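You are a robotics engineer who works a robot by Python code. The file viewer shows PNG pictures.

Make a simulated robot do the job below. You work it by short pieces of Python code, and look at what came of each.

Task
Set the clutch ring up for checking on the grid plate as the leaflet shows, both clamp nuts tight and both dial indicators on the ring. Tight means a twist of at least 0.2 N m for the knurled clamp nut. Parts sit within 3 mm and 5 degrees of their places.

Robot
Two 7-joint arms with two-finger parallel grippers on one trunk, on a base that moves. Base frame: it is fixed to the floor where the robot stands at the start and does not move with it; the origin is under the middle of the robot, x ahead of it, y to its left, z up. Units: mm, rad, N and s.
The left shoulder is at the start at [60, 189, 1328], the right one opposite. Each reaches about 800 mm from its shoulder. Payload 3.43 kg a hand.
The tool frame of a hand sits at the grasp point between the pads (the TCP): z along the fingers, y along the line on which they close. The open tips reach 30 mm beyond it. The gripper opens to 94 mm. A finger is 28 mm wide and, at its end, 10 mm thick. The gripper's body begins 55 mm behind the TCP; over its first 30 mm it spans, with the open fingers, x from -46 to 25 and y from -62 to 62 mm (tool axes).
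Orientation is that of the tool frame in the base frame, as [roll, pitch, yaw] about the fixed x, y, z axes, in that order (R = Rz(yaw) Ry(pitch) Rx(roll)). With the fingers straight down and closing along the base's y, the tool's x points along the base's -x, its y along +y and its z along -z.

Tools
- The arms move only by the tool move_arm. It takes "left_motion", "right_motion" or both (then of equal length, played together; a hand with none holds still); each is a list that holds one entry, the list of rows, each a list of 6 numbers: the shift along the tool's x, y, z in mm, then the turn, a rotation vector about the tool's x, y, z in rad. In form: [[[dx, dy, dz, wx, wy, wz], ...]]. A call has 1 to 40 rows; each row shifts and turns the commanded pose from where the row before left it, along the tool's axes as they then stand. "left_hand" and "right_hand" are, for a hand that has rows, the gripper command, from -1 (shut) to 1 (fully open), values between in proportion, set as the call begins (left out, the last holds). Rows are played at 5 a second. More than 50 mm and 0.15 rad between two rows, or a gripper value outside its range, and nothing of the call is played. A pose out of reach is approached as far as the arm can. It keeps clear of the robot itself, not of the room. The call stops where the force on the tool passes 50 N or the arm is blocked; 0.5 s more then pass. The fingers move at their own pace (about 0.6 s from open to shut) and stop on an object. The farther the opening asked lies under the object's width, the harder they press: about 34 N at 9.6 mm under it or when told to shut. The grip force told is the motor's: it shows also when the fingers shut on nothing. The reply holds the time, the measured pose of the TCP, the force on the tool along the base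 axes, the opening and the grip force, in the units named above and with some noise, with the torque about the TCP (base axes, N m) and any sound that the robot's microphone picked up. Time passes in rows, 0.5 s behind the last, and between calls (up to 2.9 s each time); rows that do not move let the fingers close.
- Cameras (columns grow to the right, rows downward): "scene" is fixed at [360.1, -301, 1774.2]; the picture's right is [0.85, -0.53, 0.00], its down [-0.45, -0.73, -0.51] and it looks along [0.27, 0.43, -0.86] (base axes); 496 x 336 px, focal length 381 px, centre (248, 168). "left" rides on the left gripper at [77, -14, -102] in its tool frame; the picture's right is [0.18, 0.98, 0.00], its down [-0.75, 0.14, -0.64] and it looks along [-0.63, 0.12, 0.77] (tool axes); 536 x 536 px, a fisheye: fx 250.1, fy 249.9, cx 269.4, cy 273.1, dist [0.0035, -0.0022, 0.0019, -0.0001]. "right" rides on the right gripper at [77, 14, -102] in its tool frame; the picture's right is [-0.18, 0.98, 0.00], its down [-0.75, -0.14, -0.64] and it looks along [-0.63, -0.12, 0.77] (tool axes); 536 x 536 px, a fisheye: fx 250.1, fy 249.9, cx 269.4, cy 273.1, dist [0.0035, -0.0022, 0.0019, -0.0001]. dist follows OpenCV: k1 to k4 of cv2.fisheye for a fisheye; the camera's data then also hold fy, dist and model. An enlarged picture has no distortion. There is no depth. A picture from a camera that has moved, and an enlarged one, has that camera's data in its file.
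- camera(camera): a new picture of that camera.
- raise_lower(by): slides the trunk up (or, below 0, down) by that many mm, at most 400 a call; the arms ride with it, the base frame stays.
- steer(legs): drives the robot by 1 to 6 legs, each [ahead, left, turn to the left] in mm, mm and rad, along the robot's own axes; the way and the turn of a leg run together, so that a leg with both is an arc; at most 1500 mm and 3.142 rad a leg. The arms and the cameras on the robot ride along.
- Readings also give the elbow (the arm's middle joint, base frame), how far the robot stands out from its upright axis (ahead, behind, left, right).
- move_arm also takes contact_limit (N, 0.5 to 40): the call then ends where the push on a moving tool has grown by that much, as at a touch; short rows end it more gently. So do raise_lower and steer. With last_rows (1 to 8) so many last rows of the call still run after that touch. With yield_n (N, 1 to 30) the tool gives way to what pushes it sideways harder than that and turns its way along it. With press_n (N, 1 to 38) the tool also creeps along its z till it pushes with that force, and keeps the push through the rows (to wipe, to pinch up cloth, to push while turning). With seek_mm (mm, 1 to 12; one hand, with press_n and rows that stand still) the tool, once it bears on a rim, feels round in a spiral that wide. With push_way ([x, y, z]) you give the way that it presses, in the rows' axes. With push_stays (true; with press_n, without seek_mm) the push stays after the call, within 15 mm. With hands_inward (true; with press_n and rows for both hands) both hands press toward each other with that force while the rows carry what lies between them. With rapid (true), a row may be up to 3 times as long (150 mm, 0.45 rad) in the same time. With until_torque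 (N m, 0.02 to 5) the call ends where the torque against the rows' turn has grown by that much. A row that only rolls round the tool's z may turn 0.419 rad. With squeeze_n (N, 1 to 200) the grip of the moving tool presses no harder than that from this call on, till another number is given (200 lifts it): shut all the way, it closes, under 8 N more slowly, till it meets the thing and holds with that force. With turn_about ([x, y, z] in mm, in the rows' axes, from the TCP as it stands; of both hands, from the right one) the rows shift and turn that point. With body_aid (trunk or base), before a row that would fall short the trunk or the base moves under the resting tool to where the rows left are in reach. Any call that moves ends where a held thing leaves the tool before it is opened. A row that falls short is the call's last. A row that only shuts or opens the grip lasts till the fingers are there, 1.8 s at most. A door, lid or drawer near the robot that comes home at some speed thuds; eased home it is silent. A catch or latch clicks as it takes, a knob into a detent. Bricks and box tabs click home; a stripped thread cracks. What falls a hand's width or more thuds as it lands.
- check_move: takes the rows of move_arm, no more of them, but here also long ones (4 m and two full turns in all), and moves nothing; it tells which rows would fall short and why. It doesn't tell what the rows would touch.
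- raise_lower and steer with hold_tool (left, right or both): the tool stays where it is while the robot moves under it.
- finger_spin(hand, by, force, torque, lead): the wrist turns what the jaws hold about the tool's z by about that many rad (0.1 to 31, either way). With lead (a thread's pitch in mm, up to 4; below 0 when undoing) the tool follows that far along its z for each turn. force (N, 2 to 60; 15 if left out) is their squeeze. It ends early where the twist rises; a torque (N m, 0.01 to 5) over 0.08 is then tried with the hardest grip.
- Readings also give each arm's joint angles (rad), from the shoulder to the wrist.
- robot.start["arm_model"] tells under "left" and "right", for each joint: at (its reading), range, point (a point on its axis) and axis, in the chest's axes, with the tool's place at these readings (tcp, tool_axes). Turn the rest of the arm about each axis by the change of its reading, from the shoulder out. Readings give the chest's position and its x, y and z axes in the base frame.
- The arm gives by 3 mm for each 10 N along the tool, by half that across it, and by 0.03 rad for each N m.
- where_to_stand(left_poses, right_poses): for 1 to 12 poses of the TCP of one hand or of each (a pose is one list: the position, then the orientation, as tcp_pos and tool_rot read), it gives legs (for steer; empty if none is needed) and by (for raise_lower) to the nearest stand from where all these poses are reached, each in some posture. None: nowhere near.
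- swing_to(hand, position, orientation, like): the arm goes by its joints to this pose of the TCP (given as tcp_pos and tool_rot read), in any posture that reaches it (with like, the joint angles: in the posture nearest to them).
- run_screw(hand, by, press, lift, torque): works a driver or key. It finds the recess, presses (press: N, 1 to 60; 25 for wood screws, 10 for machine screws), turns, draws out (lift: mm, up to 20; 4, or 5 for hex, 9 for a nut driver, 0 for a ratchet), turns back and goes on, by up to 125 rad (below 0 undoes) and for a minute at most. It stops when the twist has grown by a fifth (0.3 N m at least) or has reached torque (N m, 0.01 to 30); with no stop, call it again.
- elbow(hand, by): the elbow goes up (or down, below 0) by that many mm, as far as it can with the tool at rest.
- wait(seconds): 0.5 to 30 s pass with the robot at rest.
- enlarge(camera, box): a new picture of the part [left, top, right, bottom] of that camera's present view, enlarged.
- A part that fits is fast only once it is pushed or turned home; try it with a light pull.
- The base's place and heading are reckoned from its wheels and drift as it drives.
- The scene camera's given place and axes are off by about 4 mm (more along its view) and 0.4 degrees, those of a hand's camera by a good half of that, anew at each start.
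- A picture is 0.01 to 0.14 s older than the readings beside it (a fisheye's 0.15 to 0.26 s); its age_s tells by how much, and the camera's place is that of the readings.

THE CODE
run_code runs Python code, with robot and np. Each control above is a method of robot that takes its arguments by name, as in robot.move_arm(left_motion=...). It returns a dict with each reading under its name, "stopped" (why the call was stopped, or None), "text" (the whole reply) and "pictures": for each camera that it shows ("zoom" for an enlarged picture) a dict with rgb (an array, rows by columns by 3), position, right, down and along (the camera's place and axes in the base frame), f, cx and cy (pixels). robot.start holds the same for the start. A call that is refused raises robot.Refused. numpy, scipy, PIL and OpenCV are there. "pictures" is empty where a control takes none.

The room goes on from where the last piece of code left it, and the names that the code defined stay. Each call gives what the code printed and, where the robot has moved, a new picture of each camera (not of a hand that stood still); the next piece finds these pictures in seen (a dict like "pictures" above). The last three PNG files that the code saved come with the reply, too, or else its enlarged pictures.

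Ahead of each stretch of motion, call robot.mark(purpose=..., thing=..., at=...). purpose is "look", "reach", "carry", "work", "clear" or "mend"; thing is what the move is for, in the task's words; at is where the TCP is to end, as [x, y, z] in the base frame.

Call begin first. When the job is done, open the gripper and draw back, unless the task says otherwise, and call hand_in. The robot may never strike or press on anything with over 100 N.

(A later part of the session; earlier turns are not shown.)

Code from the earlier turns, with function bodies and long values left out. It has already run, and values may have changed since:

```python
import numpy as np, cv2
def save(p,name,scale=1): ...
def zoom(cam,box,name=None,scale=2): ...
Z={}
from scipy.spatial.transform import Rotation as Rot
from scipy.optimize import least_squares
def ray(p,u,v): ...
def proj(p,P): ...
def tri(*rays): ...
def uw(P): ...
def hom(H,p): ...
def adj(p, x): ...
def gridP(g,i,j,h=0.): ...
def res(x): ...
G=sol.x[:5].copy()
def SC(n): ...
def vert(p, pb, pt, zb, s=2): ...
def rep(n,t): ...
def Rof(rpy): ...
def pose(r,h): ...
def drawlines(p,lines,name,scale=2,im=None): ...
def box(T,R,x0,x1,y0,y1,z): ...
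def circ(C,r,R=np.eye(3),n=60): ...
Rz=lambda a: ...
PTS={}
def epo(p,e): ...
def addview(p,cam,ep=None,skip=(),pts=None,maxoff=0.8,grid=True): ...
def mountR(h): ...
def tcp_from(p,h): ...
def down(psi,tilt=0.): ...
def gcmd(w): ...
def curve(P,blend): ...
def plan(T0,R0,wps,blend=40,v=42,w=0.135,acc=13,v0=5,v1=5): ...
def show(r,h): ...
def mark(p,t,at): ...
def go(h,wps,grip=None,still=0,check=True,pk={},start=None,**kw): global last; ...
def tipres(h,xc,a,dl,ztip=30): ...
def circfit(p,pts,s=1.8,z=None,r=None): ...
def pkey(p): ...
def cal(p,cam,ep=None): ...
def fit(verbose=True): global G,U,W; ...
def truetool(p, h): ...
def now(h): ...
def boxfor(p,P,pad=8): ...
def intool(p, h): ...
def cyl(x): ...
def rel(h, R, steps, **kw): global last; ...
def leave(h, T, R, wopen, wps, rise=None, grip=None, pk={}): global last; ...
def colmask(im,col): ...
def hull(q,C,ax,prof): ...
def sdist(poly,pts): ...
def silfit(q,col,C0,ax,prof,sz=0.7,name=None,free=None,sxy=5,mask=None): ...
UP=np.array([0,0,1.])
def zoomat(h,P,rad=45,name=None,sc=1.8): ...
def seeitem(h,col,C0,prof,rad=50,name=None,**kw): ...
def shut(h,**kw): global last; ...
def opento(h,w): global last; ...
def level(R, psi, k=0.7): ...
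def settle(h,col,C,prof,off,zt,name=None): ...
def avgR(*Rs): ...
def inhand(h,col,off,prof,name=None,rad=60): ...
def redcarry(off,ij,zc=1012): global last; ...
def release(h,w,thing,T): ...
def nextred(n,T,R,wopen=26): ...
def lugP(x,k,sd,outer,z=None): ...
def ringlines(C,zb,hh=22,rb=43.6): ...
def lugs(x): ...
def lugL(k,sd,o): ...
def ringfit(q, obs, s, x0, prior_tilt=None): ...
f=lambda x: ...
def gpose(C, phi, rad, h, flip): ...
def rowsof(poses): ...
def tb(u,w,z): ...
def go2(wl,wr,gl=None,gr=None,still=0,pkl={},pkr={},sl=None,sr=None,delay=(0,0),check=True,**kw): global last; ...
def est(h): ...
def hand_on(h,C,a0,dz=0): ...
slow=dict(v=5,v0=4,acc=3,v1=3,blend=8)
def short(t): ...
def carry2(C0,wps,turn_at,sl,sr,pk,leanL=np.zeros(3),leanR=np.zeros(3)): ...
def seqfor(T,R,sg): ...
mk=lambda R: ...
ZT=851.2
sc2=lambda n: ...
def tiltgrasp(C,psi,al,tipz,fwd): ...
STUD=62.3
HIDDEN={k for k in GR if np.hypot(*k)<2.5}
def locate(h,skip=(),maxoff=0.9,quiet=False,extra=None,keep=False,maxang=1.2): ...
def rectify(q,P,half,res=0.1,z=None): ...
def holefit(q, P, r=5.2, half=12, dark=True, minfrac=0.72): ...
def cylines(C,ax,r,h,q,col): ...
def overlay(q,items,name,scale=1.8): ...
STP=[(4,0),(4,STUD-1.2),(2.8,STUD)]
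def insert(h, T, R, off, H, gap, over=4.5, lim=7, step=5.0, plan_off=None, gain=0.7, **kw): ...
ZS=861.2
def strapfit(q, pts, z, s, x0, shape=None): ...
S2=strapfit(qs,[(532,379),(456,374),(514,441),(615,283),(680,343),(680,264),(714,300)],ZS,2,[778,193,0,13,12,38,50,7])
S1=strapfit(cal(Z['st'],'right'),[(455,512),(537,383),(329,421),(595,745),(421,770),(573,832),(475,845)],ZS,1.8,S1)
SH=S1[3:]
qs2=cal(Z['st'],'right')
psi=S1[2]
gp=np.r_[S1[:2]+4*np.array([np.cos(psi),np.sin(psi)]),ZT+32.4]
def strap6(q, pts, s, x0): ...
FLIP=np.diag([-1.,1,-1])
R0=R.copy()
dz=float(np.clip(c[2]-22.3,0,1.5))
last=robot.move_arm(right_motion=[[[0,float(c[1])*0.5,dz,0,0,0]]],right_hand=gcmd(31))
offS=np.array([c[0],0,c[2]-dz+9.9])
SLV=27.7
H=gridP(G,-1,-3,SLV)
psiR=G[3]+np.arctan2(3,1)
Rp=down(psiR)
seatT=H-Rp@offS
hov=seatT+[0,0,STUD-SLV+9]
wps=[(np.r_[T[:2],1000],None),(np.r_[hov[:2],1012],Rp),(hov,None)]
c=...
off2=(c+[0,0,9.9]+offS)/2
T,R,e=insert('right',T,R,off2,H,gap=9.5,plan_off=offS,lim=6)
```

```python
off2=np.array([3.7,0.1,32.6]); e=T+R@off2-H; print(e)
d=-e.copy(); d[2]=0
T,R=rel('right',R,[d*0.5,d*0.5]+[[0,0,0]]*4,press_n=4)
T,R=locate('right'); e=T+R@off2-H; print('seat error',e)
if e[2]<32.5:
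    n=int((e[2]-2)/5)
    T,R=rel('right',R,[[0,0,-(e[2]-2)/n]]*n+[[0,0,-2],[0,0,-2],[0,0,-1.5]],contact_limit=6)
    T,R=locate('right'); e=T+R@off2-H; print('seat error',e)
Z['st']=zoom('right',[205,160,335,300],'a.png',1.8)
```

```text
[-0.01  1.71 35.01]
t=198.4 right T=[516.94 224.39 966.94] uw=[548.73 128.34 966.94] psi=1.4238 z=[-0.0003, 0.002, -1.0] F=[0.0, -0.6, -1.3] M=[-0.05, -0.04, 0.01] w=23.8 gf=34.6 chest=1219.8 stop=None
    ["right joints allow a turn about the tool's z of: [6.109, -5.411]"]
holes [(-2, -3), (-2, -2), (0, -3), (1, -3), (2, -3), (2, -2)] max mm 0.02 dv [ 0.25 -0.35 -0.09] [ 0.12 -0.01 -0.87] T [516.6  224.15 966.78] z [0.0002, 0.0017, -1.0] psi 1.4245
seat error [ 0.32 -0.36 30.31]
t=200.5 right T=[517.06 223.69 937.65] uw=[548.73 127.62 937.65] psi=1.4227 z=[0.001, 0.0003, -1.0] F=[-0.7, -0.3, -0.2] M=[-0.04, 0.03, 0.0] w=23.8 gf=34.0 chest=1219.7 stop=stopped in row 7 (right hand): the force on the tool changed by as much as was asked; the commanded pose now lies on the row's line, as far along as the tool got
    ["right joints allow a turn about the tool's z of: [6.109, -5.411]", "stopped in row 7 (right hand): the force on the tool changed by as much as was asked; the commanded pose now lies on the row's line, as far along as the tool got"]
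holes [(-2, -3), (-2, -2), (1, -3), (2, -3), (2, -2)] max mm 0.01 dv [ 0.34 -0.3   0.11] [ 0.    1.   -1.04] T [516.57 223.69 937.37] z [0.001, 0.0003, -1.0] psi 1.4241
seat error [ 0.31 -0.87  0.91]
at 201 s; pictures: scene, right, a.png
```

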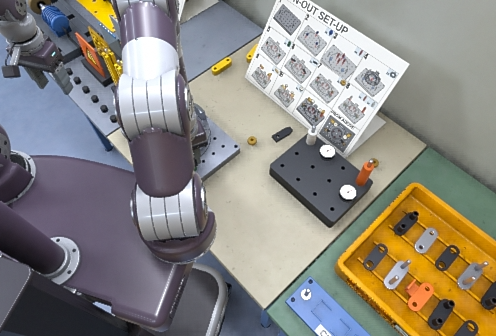

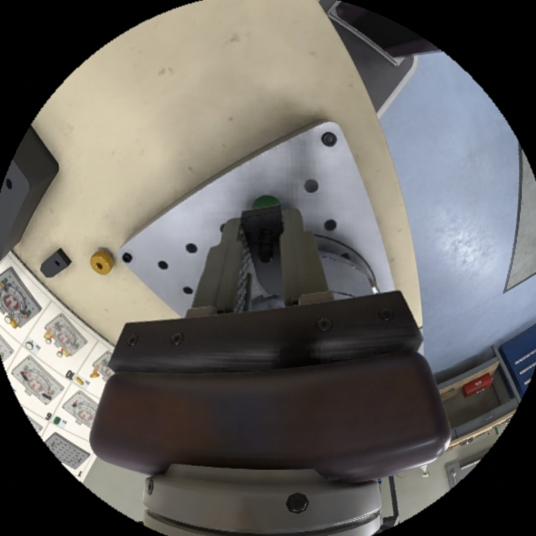

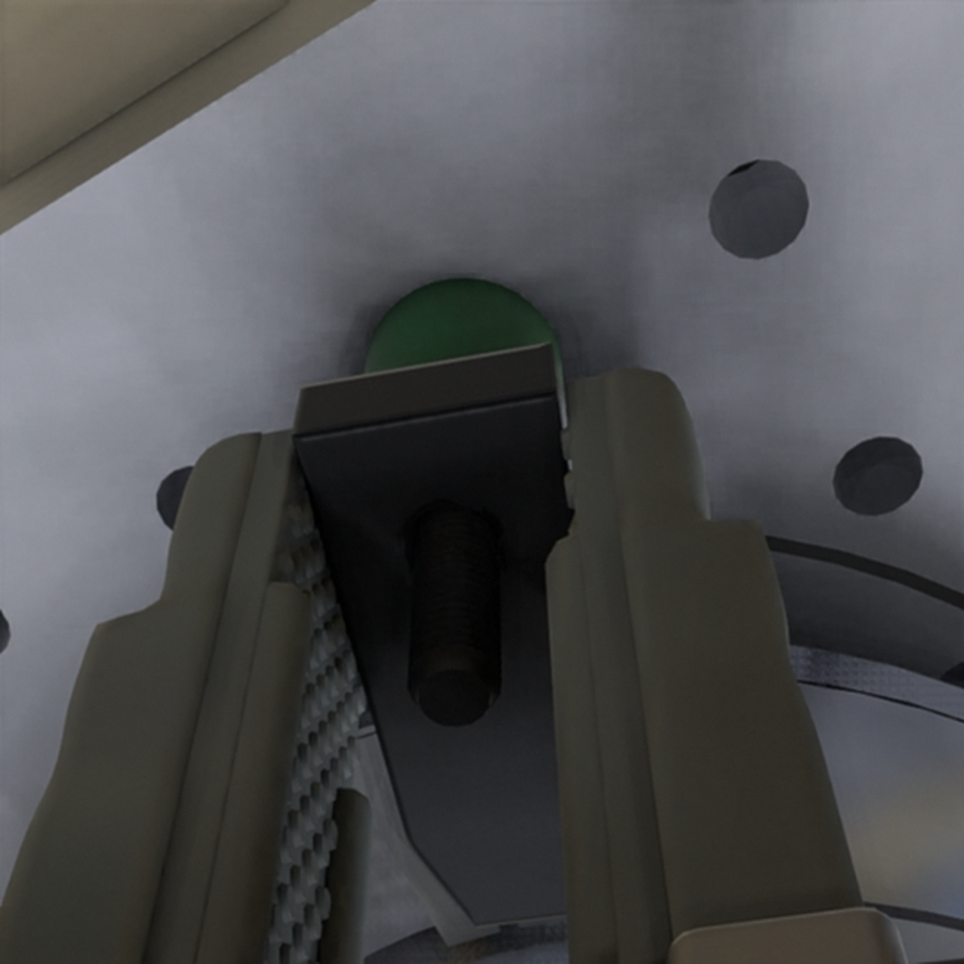

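```python
print(slow, SH, S2, ZS, SLV, STUD, HIDDEN, PTS)
for c in ['scene','left','right']:
    p=robot.camera(camera=c)['pictures'][c]; save(p,c+'.png',2)
```

```text
{'v': 5, 'v0': 4, 'acc': 3, 'v1': 3, 'blend': 8} [13.29 11.67 35.54 49.41  6.83] [777.41 192.61   0.04  14.02  11.62  34.33  49.6    6.56] 861.2 27.7 62.3 {(0, 2), (1, 0), (-1, -1), (-1, -2), (-2, -1), (-2, 1), (-1, 1), (0, -1), (0, -2), (0, 1), (2, -1), (1, 2), (2, 1), (-2, 0), (-1, 0), (0, 0), (1, 1), (2, 0), (1, -2), (1, -1), (-1, 2)} {'B1': array([716.26,  89.49, 911.42]), 'B2': array([781.16,  42.74, 911.41]), 'B3': array([736.6 , -23.94, 910.31]), 'R1': array([771.65, 100.01, 939.46]), 'R2': array([727.41,  32.95, 939.02]), 'R3': array([792.34, -13.92, 939.43]), 'R4': array([747.52, -80.77, 940.  ]), 'Wp': array([826.49, 109.95, 964.64]), 'Op': array([857.74, -60.66, 998.39]), 'DA': array([837.18,  52.94, 912.19]), 'DB': array([803.35, -71.07, 912.23]), 'hole': array([847.28,  -4.02, 894.23])}
at 201 s; pictures: scene.png, left.png, right.png
```

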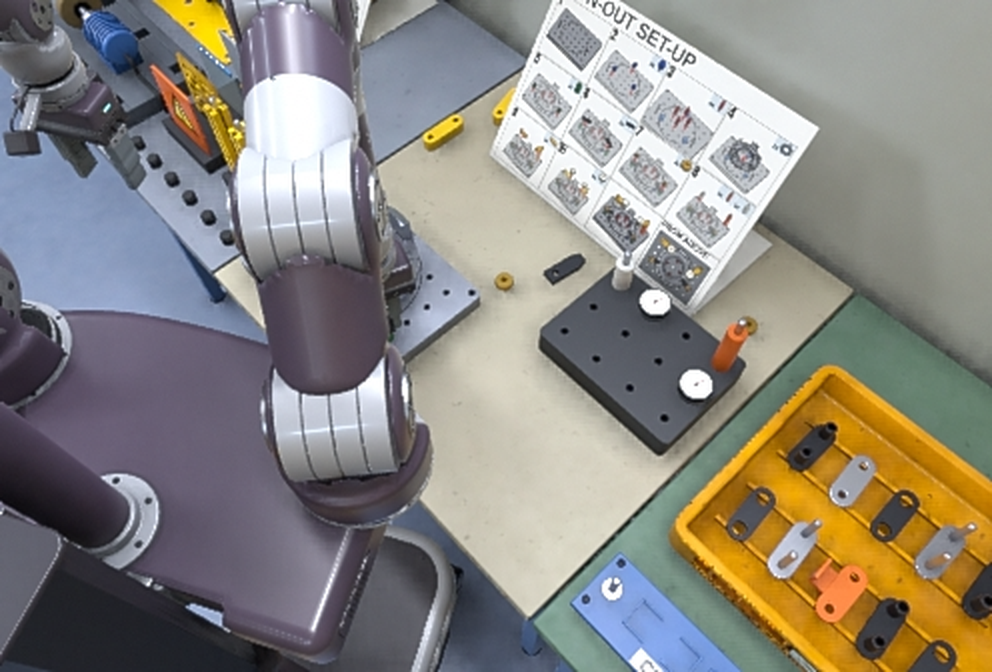

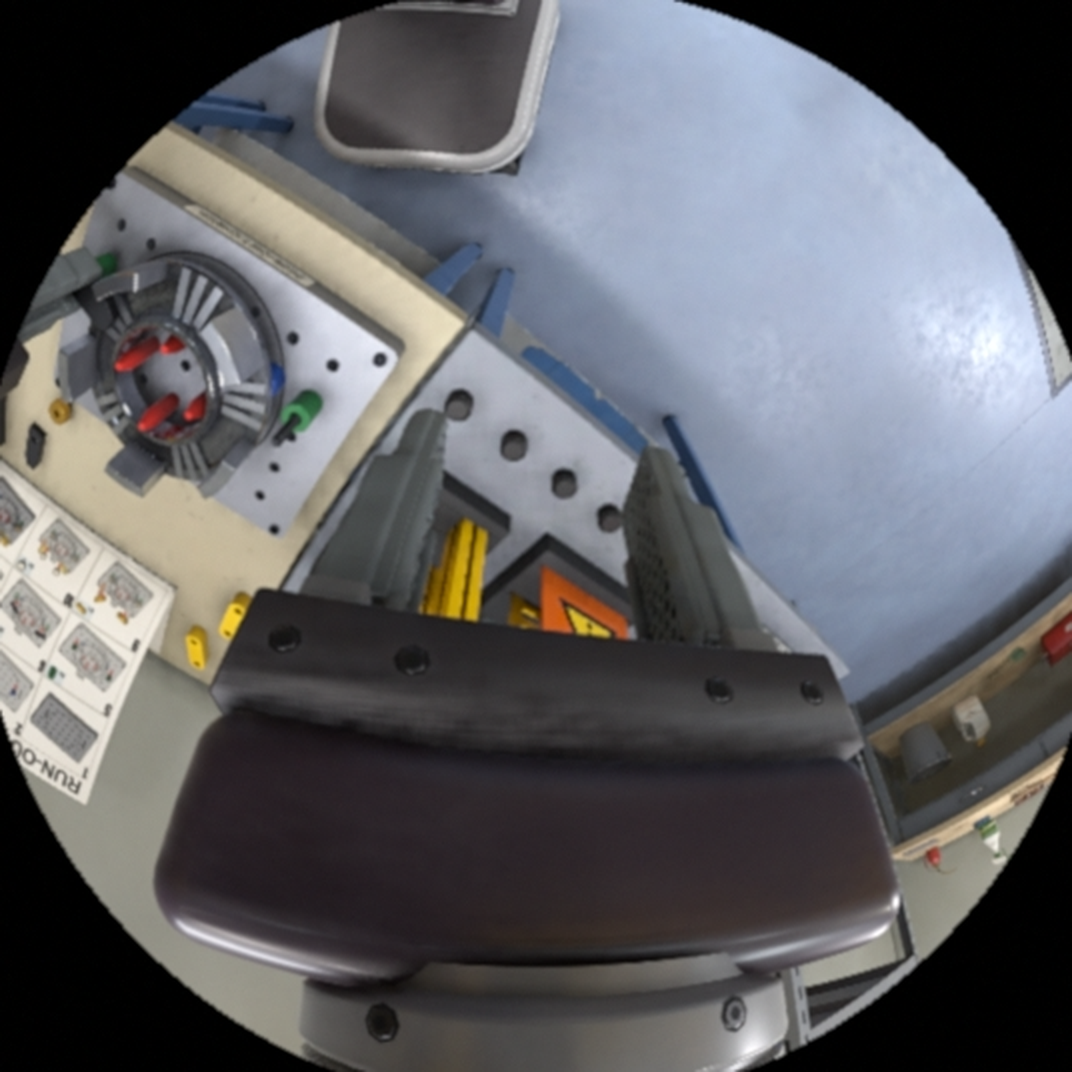

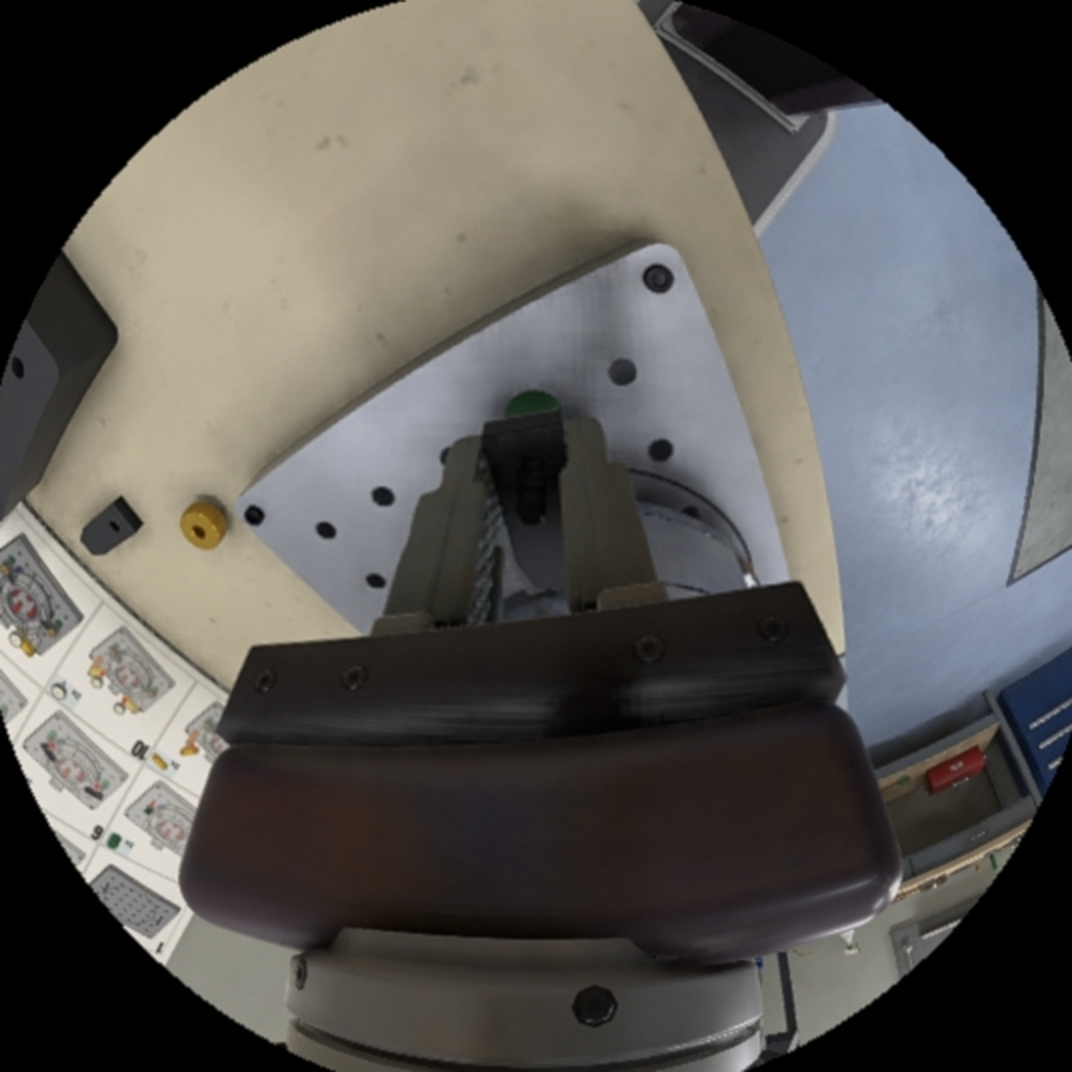

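```python
print(FLIP, STP)
T,R=now('right'); print(T, last['right_joints'] if 'right_joints' in last else list(last.keys()))
psi2=S2[2]+np.pi
d2=np.array([np.cos(S2[2]),np.sin(S2[2]),0])
Tg=np.r_[S2[:2],ZT+32.4]+4*d2
for ps in (psi2,):
    wps=[(T+[0,0,62],None),(np.r_[(T[:2]+Tg[:2])/2,1005],down((1.424+ps)/2)),(Tg+[0,0,65],down(ps)),(Tg+[0,0,28],None)]
    rows,X=plan(T,R,wps); c=robot.check_move(right_motion=[rows]); print(len(rows),c['text'])
```

```text
[[-1.  0.  0.]
 [ 0.  1.  0.]
 [ 0.  0. -1.]] [(4, 0), (4, 61.099999999999994), (2.8, 62.3)]
[516.57 223.69 937.37] ['stopped', 'text', 'clock', 'left_tcp_pos', 'left_tool_rot', 'left_ft_force', 'left_torque', 'left_grip_width', 'left_grip_force', 'left_joint angles', 'left_elbow', 'right_tcp_pos', 'right_tool_rot', 'right_ft_force', 'right_torque', 'right_grip_width', 'right_grip_force', 'right_joint angles', 'right_elbow', "right joints allow a turn about the tool's z of", 'trunk travel left (down, up)', 'robot x, y, heading', 'stands out', 'chest position', 'chest axes', 'stops so far', 'stopped in row 7 (right hand)', 'pictures']
18 every row is in reach
at 201 s; pictures: scene
```

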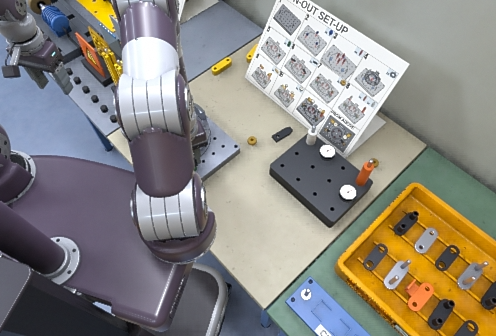

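```python
T,R=release('right',32,'clamp strap',T)
mark('reach','clamp strap',Tg)
wps=[(T+[0,0,72],None),(np.r_[(T[:2]+Tg[:2])/2,1008],down((1.424+psi2)/2)),(Tg+[0,0,80],down(psi2)),(Tg+[0,0,28],None)]
T,R=go('right',wps,still=3,start=(T,R),pk=dict(blend=[22,60,35]))
print(last['right_joint angles'], last["right joints allow a turn about the tool's z of"])
p=zoomat('right',np.r_[S2[:2],ZS]+15*d2,75,'z1.png',1.6); print(p['rgb'].shape)
```

```text
t=201.1 right T=[516.88 223.92 937.98] uw=[548.59 127.88 937.98] psi=1.4232 z=[0.0006, -0.0005, -1.0] F=[-0.5, 0.2, -0.2] M=[0.03, 0.0, -0.01] w=31.7 gf=0.1 chest=1219.8 stop=None
    ["right joints allow a turn about the tool's z of: [6.109, -5.411]"]
holes [(-2, -3), (-2, -2), (1, -3), (2, -3)] max mm 0.01 dv [ 0.33 -0.24  0.29] [ 0.08  0.92 -0.78] T [516.45 224.06 937.6 ] z [0.0004, -0.0005, -1.0] psi 1.4244
t=205.6 right T=[780.68 192.5  909.64] uw=[802.52  49.8  909.64] psi=-3.1077 z=[-0.0028, 0.0023, -1.0] F=[0.7, -0.1, -0.3] M=[-0.02, 0.01, 0.03] w=31.7 gf=0.1 chest=1220.3 stop=None
    ["right joints allow a turn about the tool's z of: [5.585, -0.349]"]
[0.215, 1.009, 0.093, 1.6, 0.009, 0.438, -2.686] [5.585, -0.349]
(536, 536, 3)
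at 206 s; pictures: scene, right, z1.png
```

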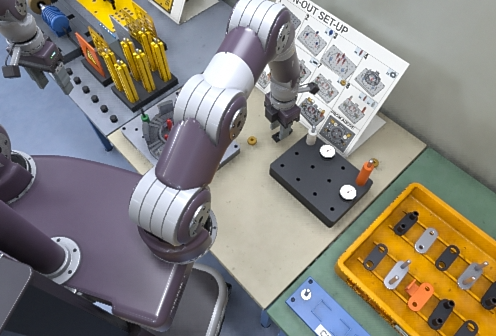

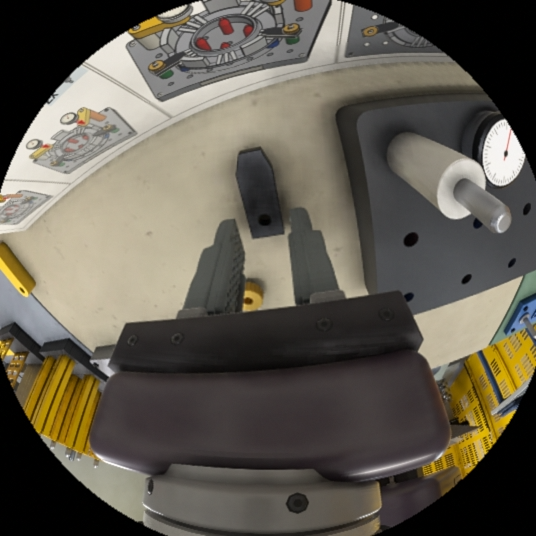

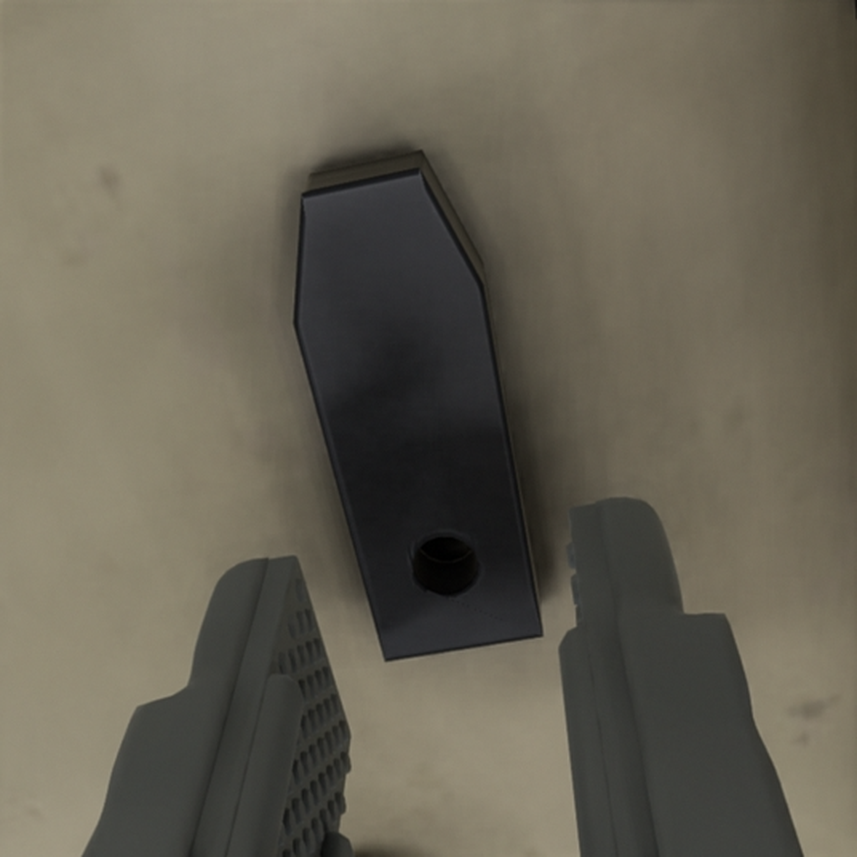

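```python
q=cal(p,'right')
pts=[(446,564),(386,660),(543,636),(295,323),(486,283),(303,193),(421,169)]
S2b=strapfit(q,pts,ZS,1.6,np.r_[S2[:3],SH])
S2c=strapfit(q,pts,ZS,1.6,S2[:3],shape=SH)
T,R=truetool(p,'right'); print(T, R.T@(np.r_[S2c[:2],ZS]-T), R.T@(np.r_[S2b[:2],ZS]-T)); print(pose(last,'right')[0])
# extra looks at the white post, dial and nut from here
pw=zoomat('right',PTS['Wp']-[0,0,25],85,'z2.png',1.6)
pdl=zoomat('right',PTS['DA']-[0,0,5],50,'z3.png',1.6)
```

```text
strap [780.38 193.72   0.03  13.84  11.79  35.44  49.03   6.89] dir -8.40 max px 1.0
strap [780.1  193.71   0.03] dir -8.39 max px 2.0
[780.68 192.5  909.64] [-0.41 -1.11 48.45] [-0.13 -1.12 48.44]
[781.9 193.  909.7]
at 206 s; pictures: z2.png, z3.png
```

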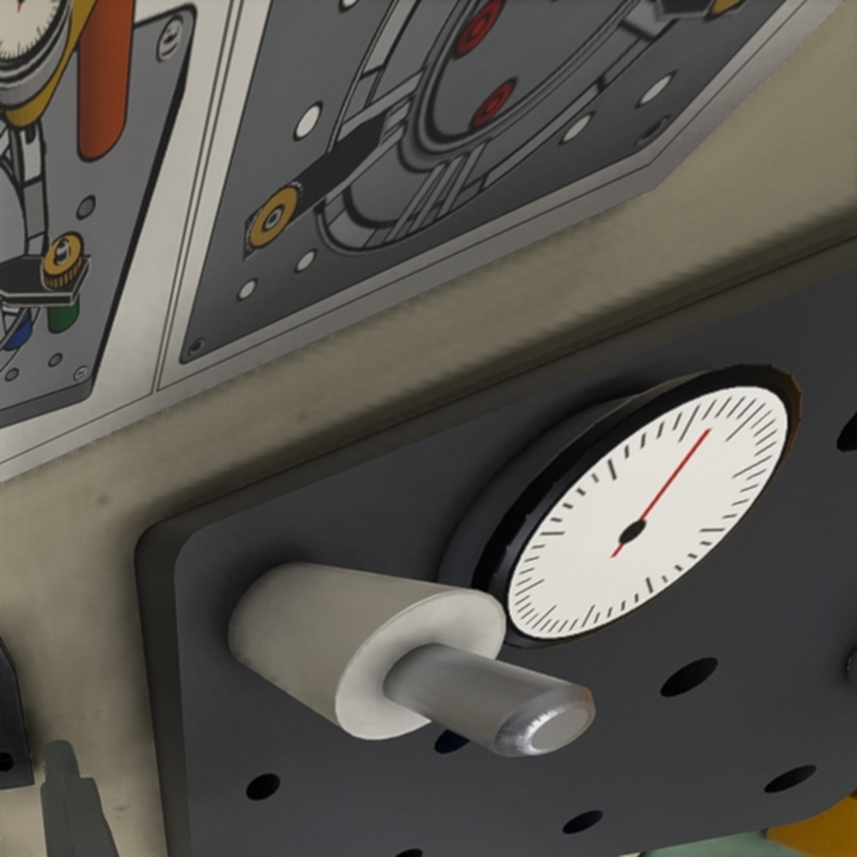

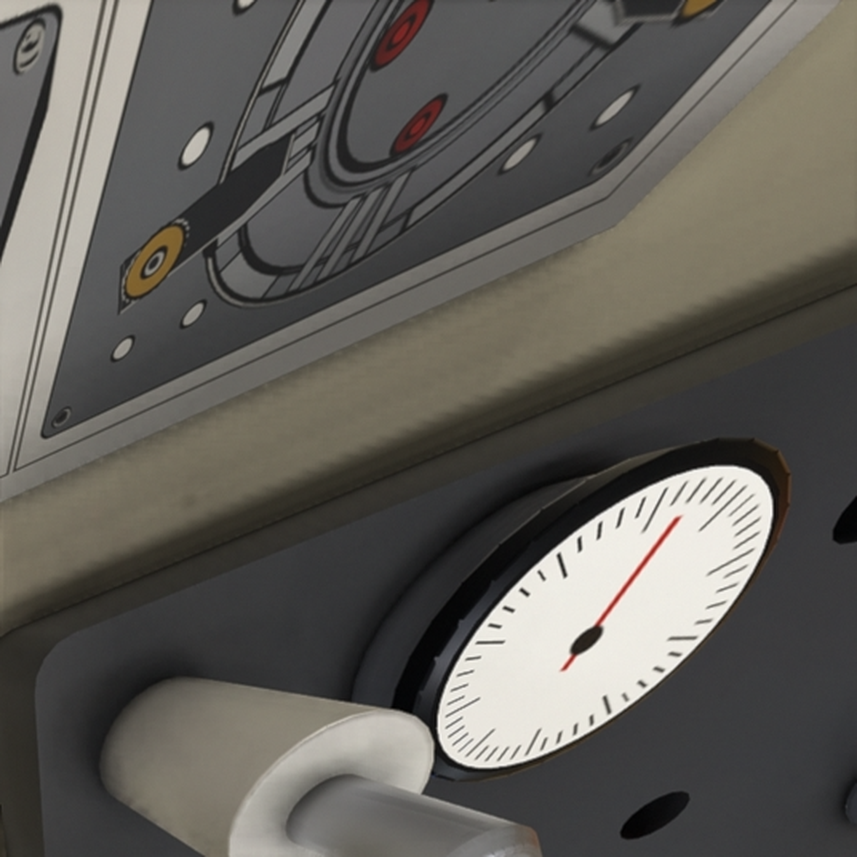

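```python
SH_old=SH.copy(); SH=np.array([14,12,36,50,7.])
Cs,Ms=strap6(q,pts,1.6,(np.r_[S2c[:2],ZS],Rz(S2c[2])))
print('in tool',R.T@(Cs-T), np.arctan2(Ms[1,0],Ms[0,0]))
for l,pb in (([50,7,0],(309,174)),([50,-7,0],(423,151))):
    P=Cs+Ms@np.array(l); X,e=tri(ray(q,(pb[0]+.5)/1.6,(pb[1]+.5)/1.6),(P,UP)); print(X-P,e)
im=cv2.resize(p['rgb'],None,fx=1.6,fy=1.6,interpolation=cv2.INTER_CUBIC); im=(255*(im/255.)**0.55).astype(np.uint8)
t=np.linspace(0,2*np.pi,50); ol=np.array([[-14,12,0],[36,12,0],[50,7,0],[50,-7,0],[36,-12,0],[-14,-12,0],[-14,12,0]])
drawlines(q,[(Cs+ol@Ms.T,(255,255,0)),(Cs+np.c_[4.5*np.cos(t),4.5*np.sin(t),0*t],(255,0,0))],'z1.png',1.6,im)
```

```text
strap hole [778.87 194.02 858.35] turn [2.87 2.89 0.11] max px 1.4
in tool [-1.62 -1.45 51.3 ] 0.03339158053253897
[ 0.08  0.1  -8.64] [np.float64(0.12385225518411996), np.float64(0.12385225518398907)]
[ 0.    0.01 -8.88] [np.float64(0.011887768469994996), np.float64(0.011887768469969428)]
at 206 s; pictures: z1.png
```

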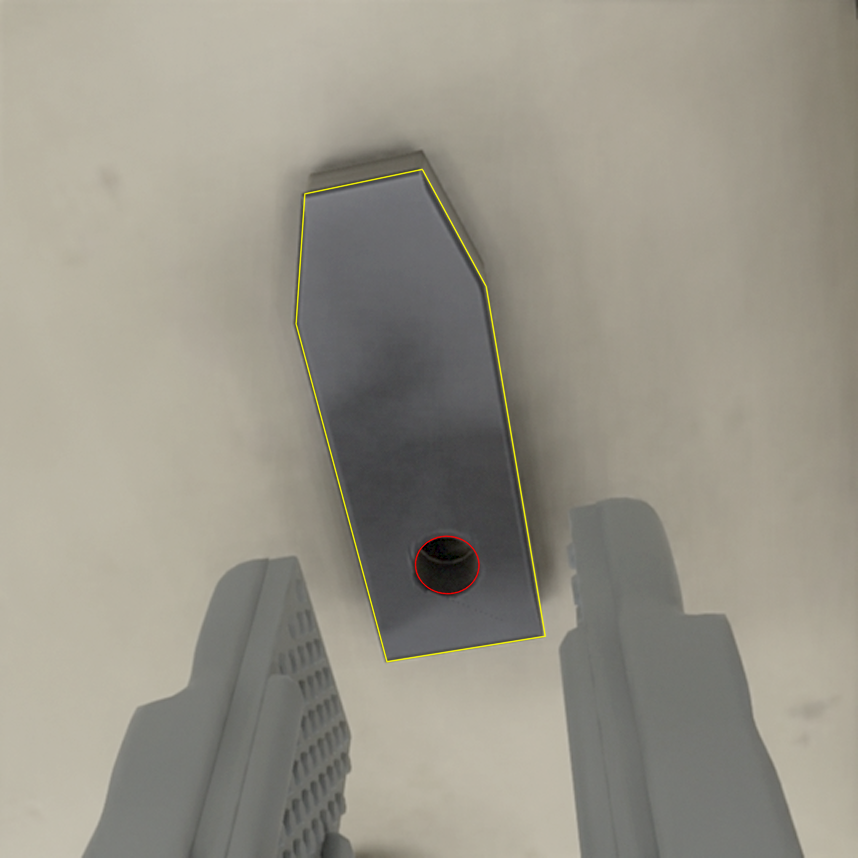

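```python
o=R.T@(Cs-T); d=R@np.array([o[0]+4,o[1],0]); d[2]=-27.2
mark('reach','clamp strap',T+d)
T,R=go('right',[(T+[d[0],d[1],-12],None),(T+d,None)],still=1,start=(T,R),pk=slow,contact_limit=5)
print('pred in tool',R.T@(Cs-T))
p=zoomat('right',Cs+15*d2,85,'z1.png',1.6)
```

```text
t=207.2 right T=[785.77 194.27 882.36] uw=[807.84  50.63 882.36] psi=-3.1081 z=[-0.0029, 0.0026, -1.0] F=[0.0, -0.3, -0.4] M=[-0.03, -0.01, -0.02] w=31.7 gf=0.0 chest=1220.3 stop=None
    ["right joints allow a turn about the tool's z of: [5.585, -0.349]"]
pred in tool [-6.84  0.09 24.03]
at 207 s; pictures: scene, right, z1.png
```

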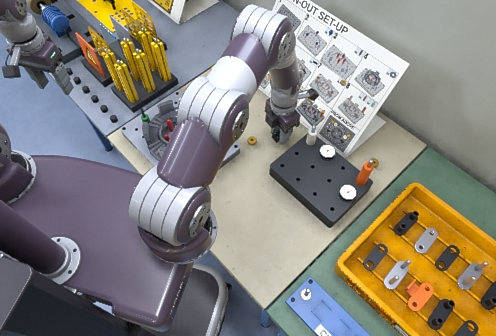

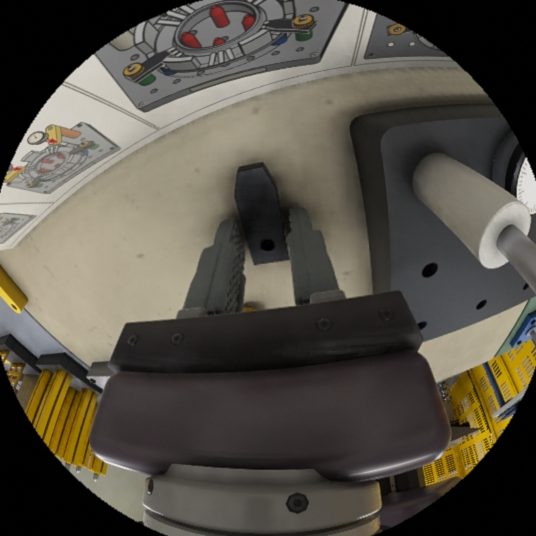

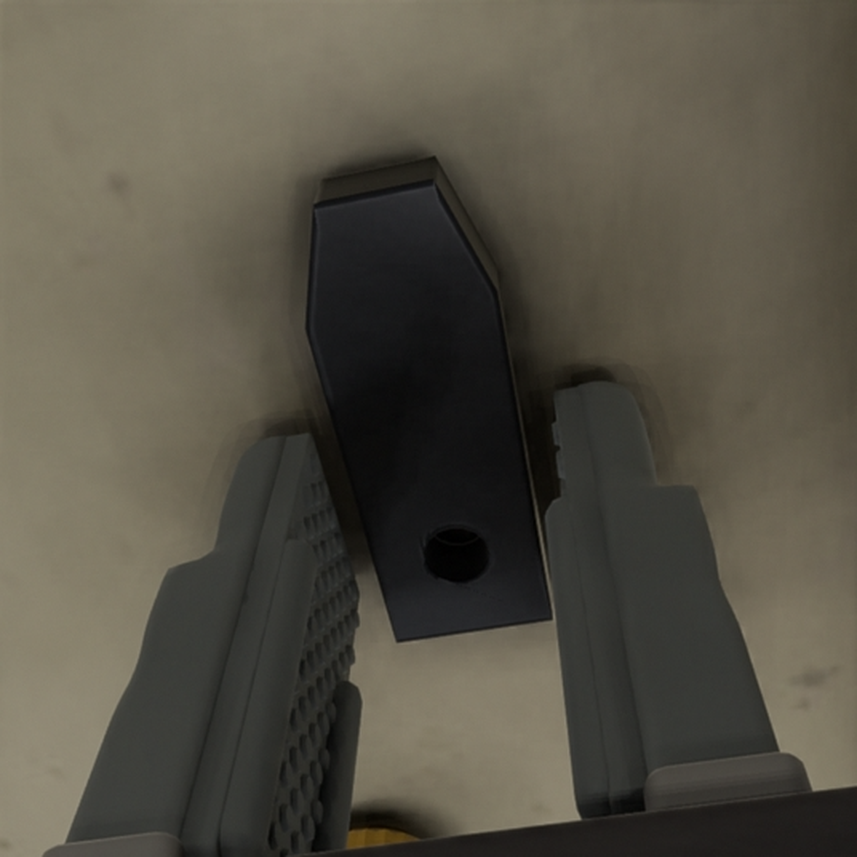

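```python
q=cal(p,'right'); T,R=truetool(p,'right'); print(T,pose(last,'right')[0])
pts=[(456,553),(398,642),(552,620),(306,330),(499,291),(314,206),(435,181)]
Cs2,Ms2=strap6(q,pts,1.6,(Cs,Rz(0.0334))); print('in tool',R.T@(Cs2-T))
for l,pb in (([50,7,0],(323,179)),([50,-7,0],(435,156))):
    P=Cs2+Ms2@np.array(l); X,e=tri(ray(q,(pb[0]+.5)/1.6,(pb[1]+.5)/1.6),(P,UP)); print(X-P,e)
T,R=shut('right')
p=zoomat('right',Cs+15*d2,85,'z1.png',1.6)
```

```text
[785.77 194.27 882.36] [785.9 193.6 881.6]
strap hole [779.57 194.31 856.93] turn [8.42 0.77 0.66] max px 1.4
in tool [-6.12 -0.18 25.45]
[ 0.01  0.02 -9.96] [np.float64(0.024202764384295097), np.float64(0.02420276438415594)]
[  0.02   0.07 -10.  ] [np.float64(0.06810674306148969), np.float64(0.06810674306150181)]
t=207.8 right T=[783.72 193.66 881.48] uw=[805.72  50.39 881.48] psi=-3.1087 z=[-0.0035, 0.0011, -1.0] F=[0.0, -0.1, -0.1] M=[-0.01, -0.04, 0.02] w=23.6 gf=34.1 chest=1220.3 stop=None
    ["right joints allow a turn about the tool's z of: [5.585, -0.349]"]
at 208 s; pictures: scene, right, z1.png
```

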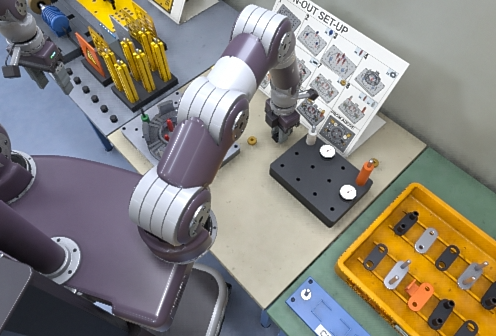

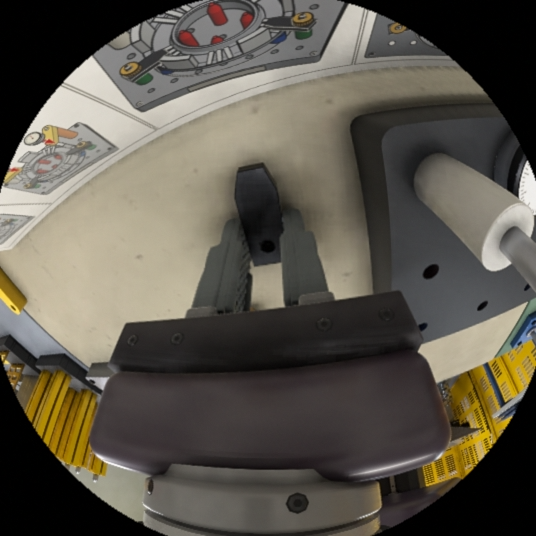

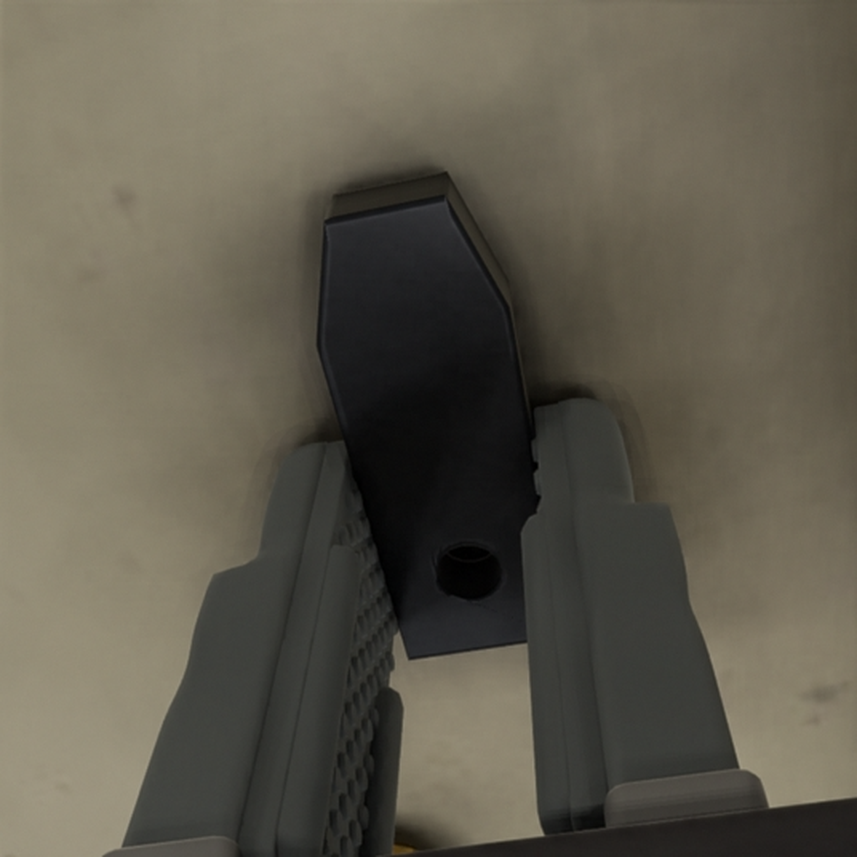

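```python
qt=intool(p,'right')
pts=[(468,571),(409,659),None,(317,347),(510,308),(325,222),(446,196)]
M0=np.diag([1.,-1,-1])
Ch,Mh=strap6(qt,pts,1.6,(np.array([-4,0,24.]),M0))
for l,pb in (([50,7,0],(334,195)),([50,-7,0],(446,172))):
    P=Ch+Mh@np.array(l); X,e=tri(ray(qt,(pb[0]+.5)/1.6,(pb[1]+.5)/1.6),(P,UP)); print(X-P,e)
im=cv2.resize(p['rgb'],None,fx=1.6,fy=1.6,interpolation=cv2.INTER_CUBIC); im=(255*(im/255.)**0.55).astype(np.uint8)
drawlines(qt,[(Ch+ol@Mh.T,(255,255,0)),(Ch+np.c_[4.5*np.cos(t),4.5*np.sin(t),0*t],(255,0,0))],'z1.png',1.6,im)
off=Ch+[0,0,10]; print(off)
HL=gridP(G,-1,3,28.); psiL=G[3]+np.radians(108.43); RL=down(psiL)
Th=gridP(G,-1,3,STUD+7)-RL@off
T,R=now('right')
wps=[(T+[0,0,100],None),(np.r_[(T[:2]+Th[:2])/2,1020],down((psi2+psiL)/2)),(Th+[0,0,36],RL),(Th,None)]
rows,X=plan(T,R,wps,blend=[50,60,25]); c=robot.check_move(right_motion=[rows]); print(len(rows),c['text']); print(Th,uw(Th)); print(np.array([uw(x) for x in X]))
print(uw(now('left')[0]))
```

```text
strap hole [-6.05 -0.   23.87] turn [13.11 -3.37  2.86] max px 0.6
[ 0.   -0.   10.15] [np.float64(0.0005310738964406502), np.float64(0.0005310738964369385)]
[ 0.02 -0.07  9.86] [np.float64(0.07352437401415055), np.float64(0.07352437401415023)]
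[-6.05 -0.   33.87]
15 every row is in reach
[479.98 427.83 979.34] [548.75 335.11 979.34]
[[ 805.72   50.39  881.48]
 [ 805.72   50.39  892.3 ]
 [ 805.72   50.39  915.06]
 [ 804.44   51.81  949.63]
 [ 789.52   68.34  981.9 ]
 [ 763.97   96.65  994.  ]
 [ 737.52  125.96 1001.93]
 [ 711.05  155.28 1009.79]
 [ 684.36  184.85 1015.61]
 [ 657.45  214.67 1018.42]
 [ 630.47  244.56 1018.3 ]
 [ 603.5   274.45 1017.32]
 [ 576.52  304.34 1016.34]
 [ 554.02  329.27 1010.69]
 [ 548.75  335.11  990.15]
 [ 548.75  335.11  979.34]]
[ 397.47  429.28 1095.78]
at 208 s; pictures: scene, z1.png
```

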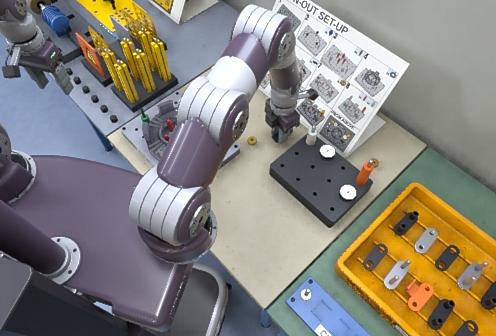

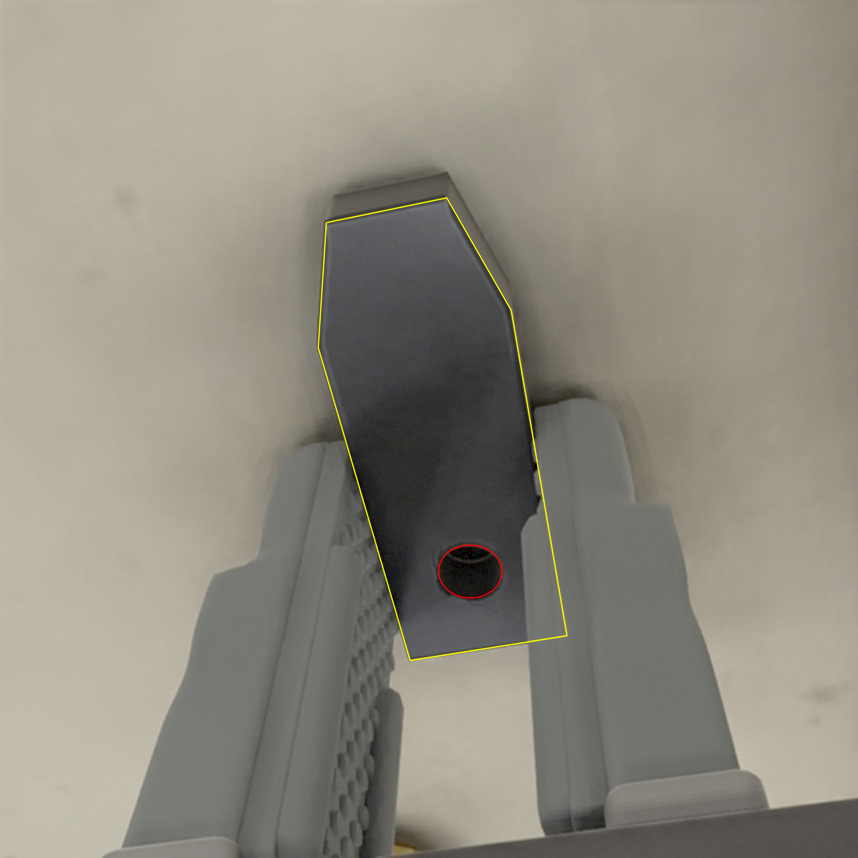

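```python
mark('carry','clamp strap',HL-RL@off)
T,R=go('right',wps,still=3,pk=dict(blend=[50,60,25]))
T,R=locate('right')
print('hole bottom rel stud top',T+R@off-gridP(G,-1,3,STUD))
p=zoomat('right',T+R@(off+[12,0,0]),85,'z1.png',1.6)
pl=zoomat('left',gridP(G,-1,3,STUD),45,'z2.png',1.6)
```

```text
t=212.1 right T=[479.33 426.63 980.62] uw=[547.89 334.04 980.62] psi=2.0759 z=[0.0069, -0.0028, -1.0] F=[0.2, 0.4, -1.2] M=[0.01, 0.0, 0.02] w=23.7 gf=33.6 chest=1219.4 stop=None
    ["right joints allow a turn about the tool's z of: [3.665, -2.269]"]
holes [(-2, 3), (0, 3), (2, 3)] max mm 0.02 dv [0.06 0.45 1.12] [-1.18  0.28  0.89] T [478.86 427.73 980.14] z [0.0057, -0.0019, -1.0] psi 2.0754
hole bottom rel stud top [-0.94 -0.18  7.78]
at 212 s; pictures: scene, right, z1.png, z2.png
```

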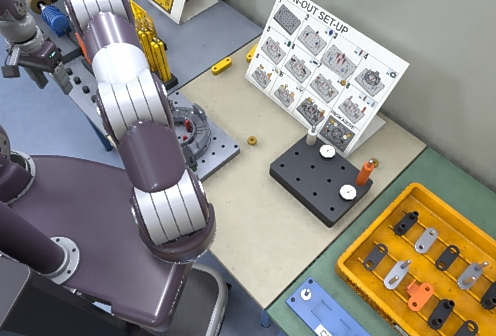

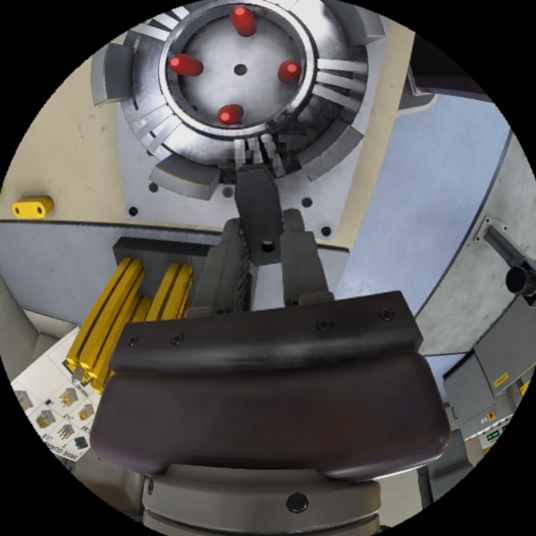

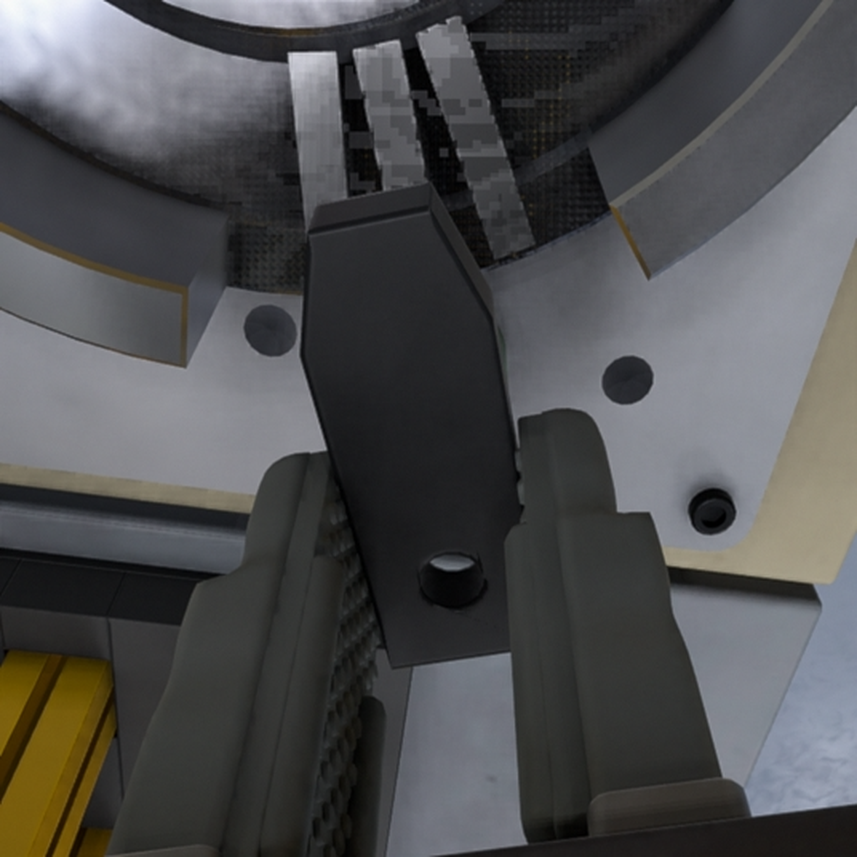

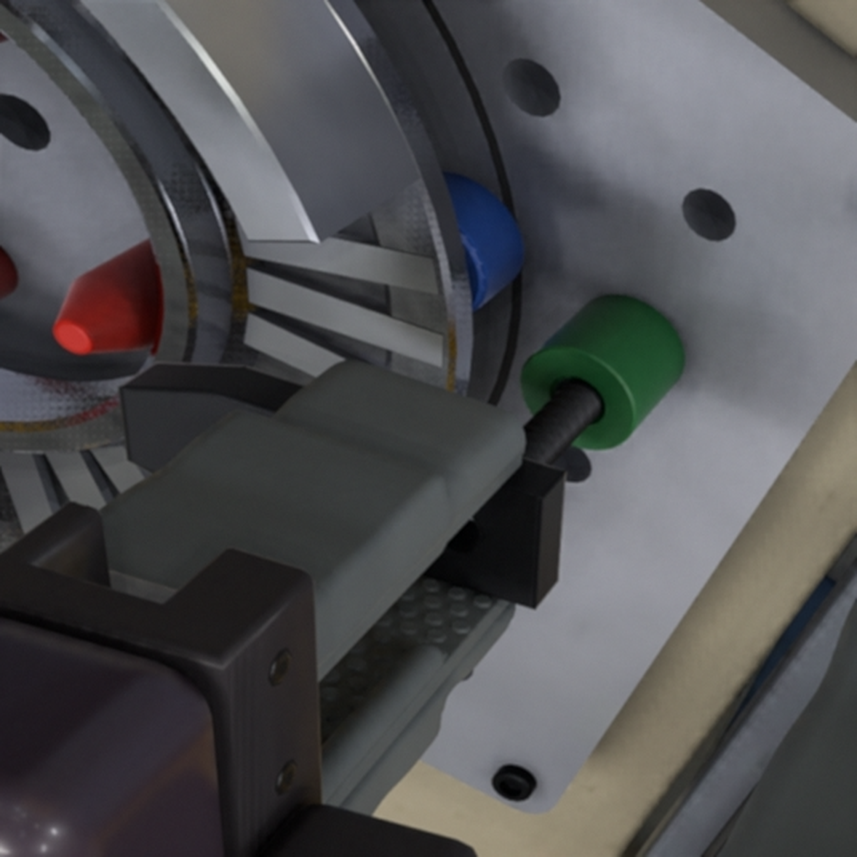

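```python
qt=intool(p,'right')
pts=[(452,579),(393,668),None,(302,358),(493,320),(309,234),(431,207)]
Ch2,Mh2=strap6(qt,pts,1.6,(Ch,M0))
Tl,Rl=locate('left'); pl=zoomat('left',gridP(G,-1,3,STUD),45); ql=cal(pl,'left')
im=cv2.resize(pl['rgb'],None,fx=1.6,fy=1.6,interpolation=cv2.INTER_CUBIC); im=(255*(im/255.)**0.55).astype(np.uint8)
W3=lambda L:(T+(Ch+L@Mh.T)@R.T)
cir=lambda r,z=0:np.c_[r*np.cos(t),r*np.sin(t),0*t+z]
drawlines(ql,[(W3(ol),(255,255,0)),(W3(ol-[0,0,10]),(255,128,0)),(W3(cir(4.5)),(255,0,0)),(gridP(G,-1,3,STUD)+cir(4),(0,255,255)),(gridP(G,-1,3,28)+cir(10.5),(0,255,255)),(gridP(G,-1,3,0)+cir(10.5),(0,255,255))],'z2.png',1.6,im)
```

```text
strap hole [-6.28  0.06 24.29] turn [15.27 -7.46  2.89] max px 0.9
holes [(-2, -3), (-2, -2), (-2, 2), (-2, 3)] max mm 0.03 dv [ 0.05 -0.13 -0.26] [ 0.35 -0.22  0.43] T [ 313.84  495.7  1094.5 ] z [-0.0018, 0.0011, -1.0] psi 0.7204
at 212 s; pictures: z2.png
```

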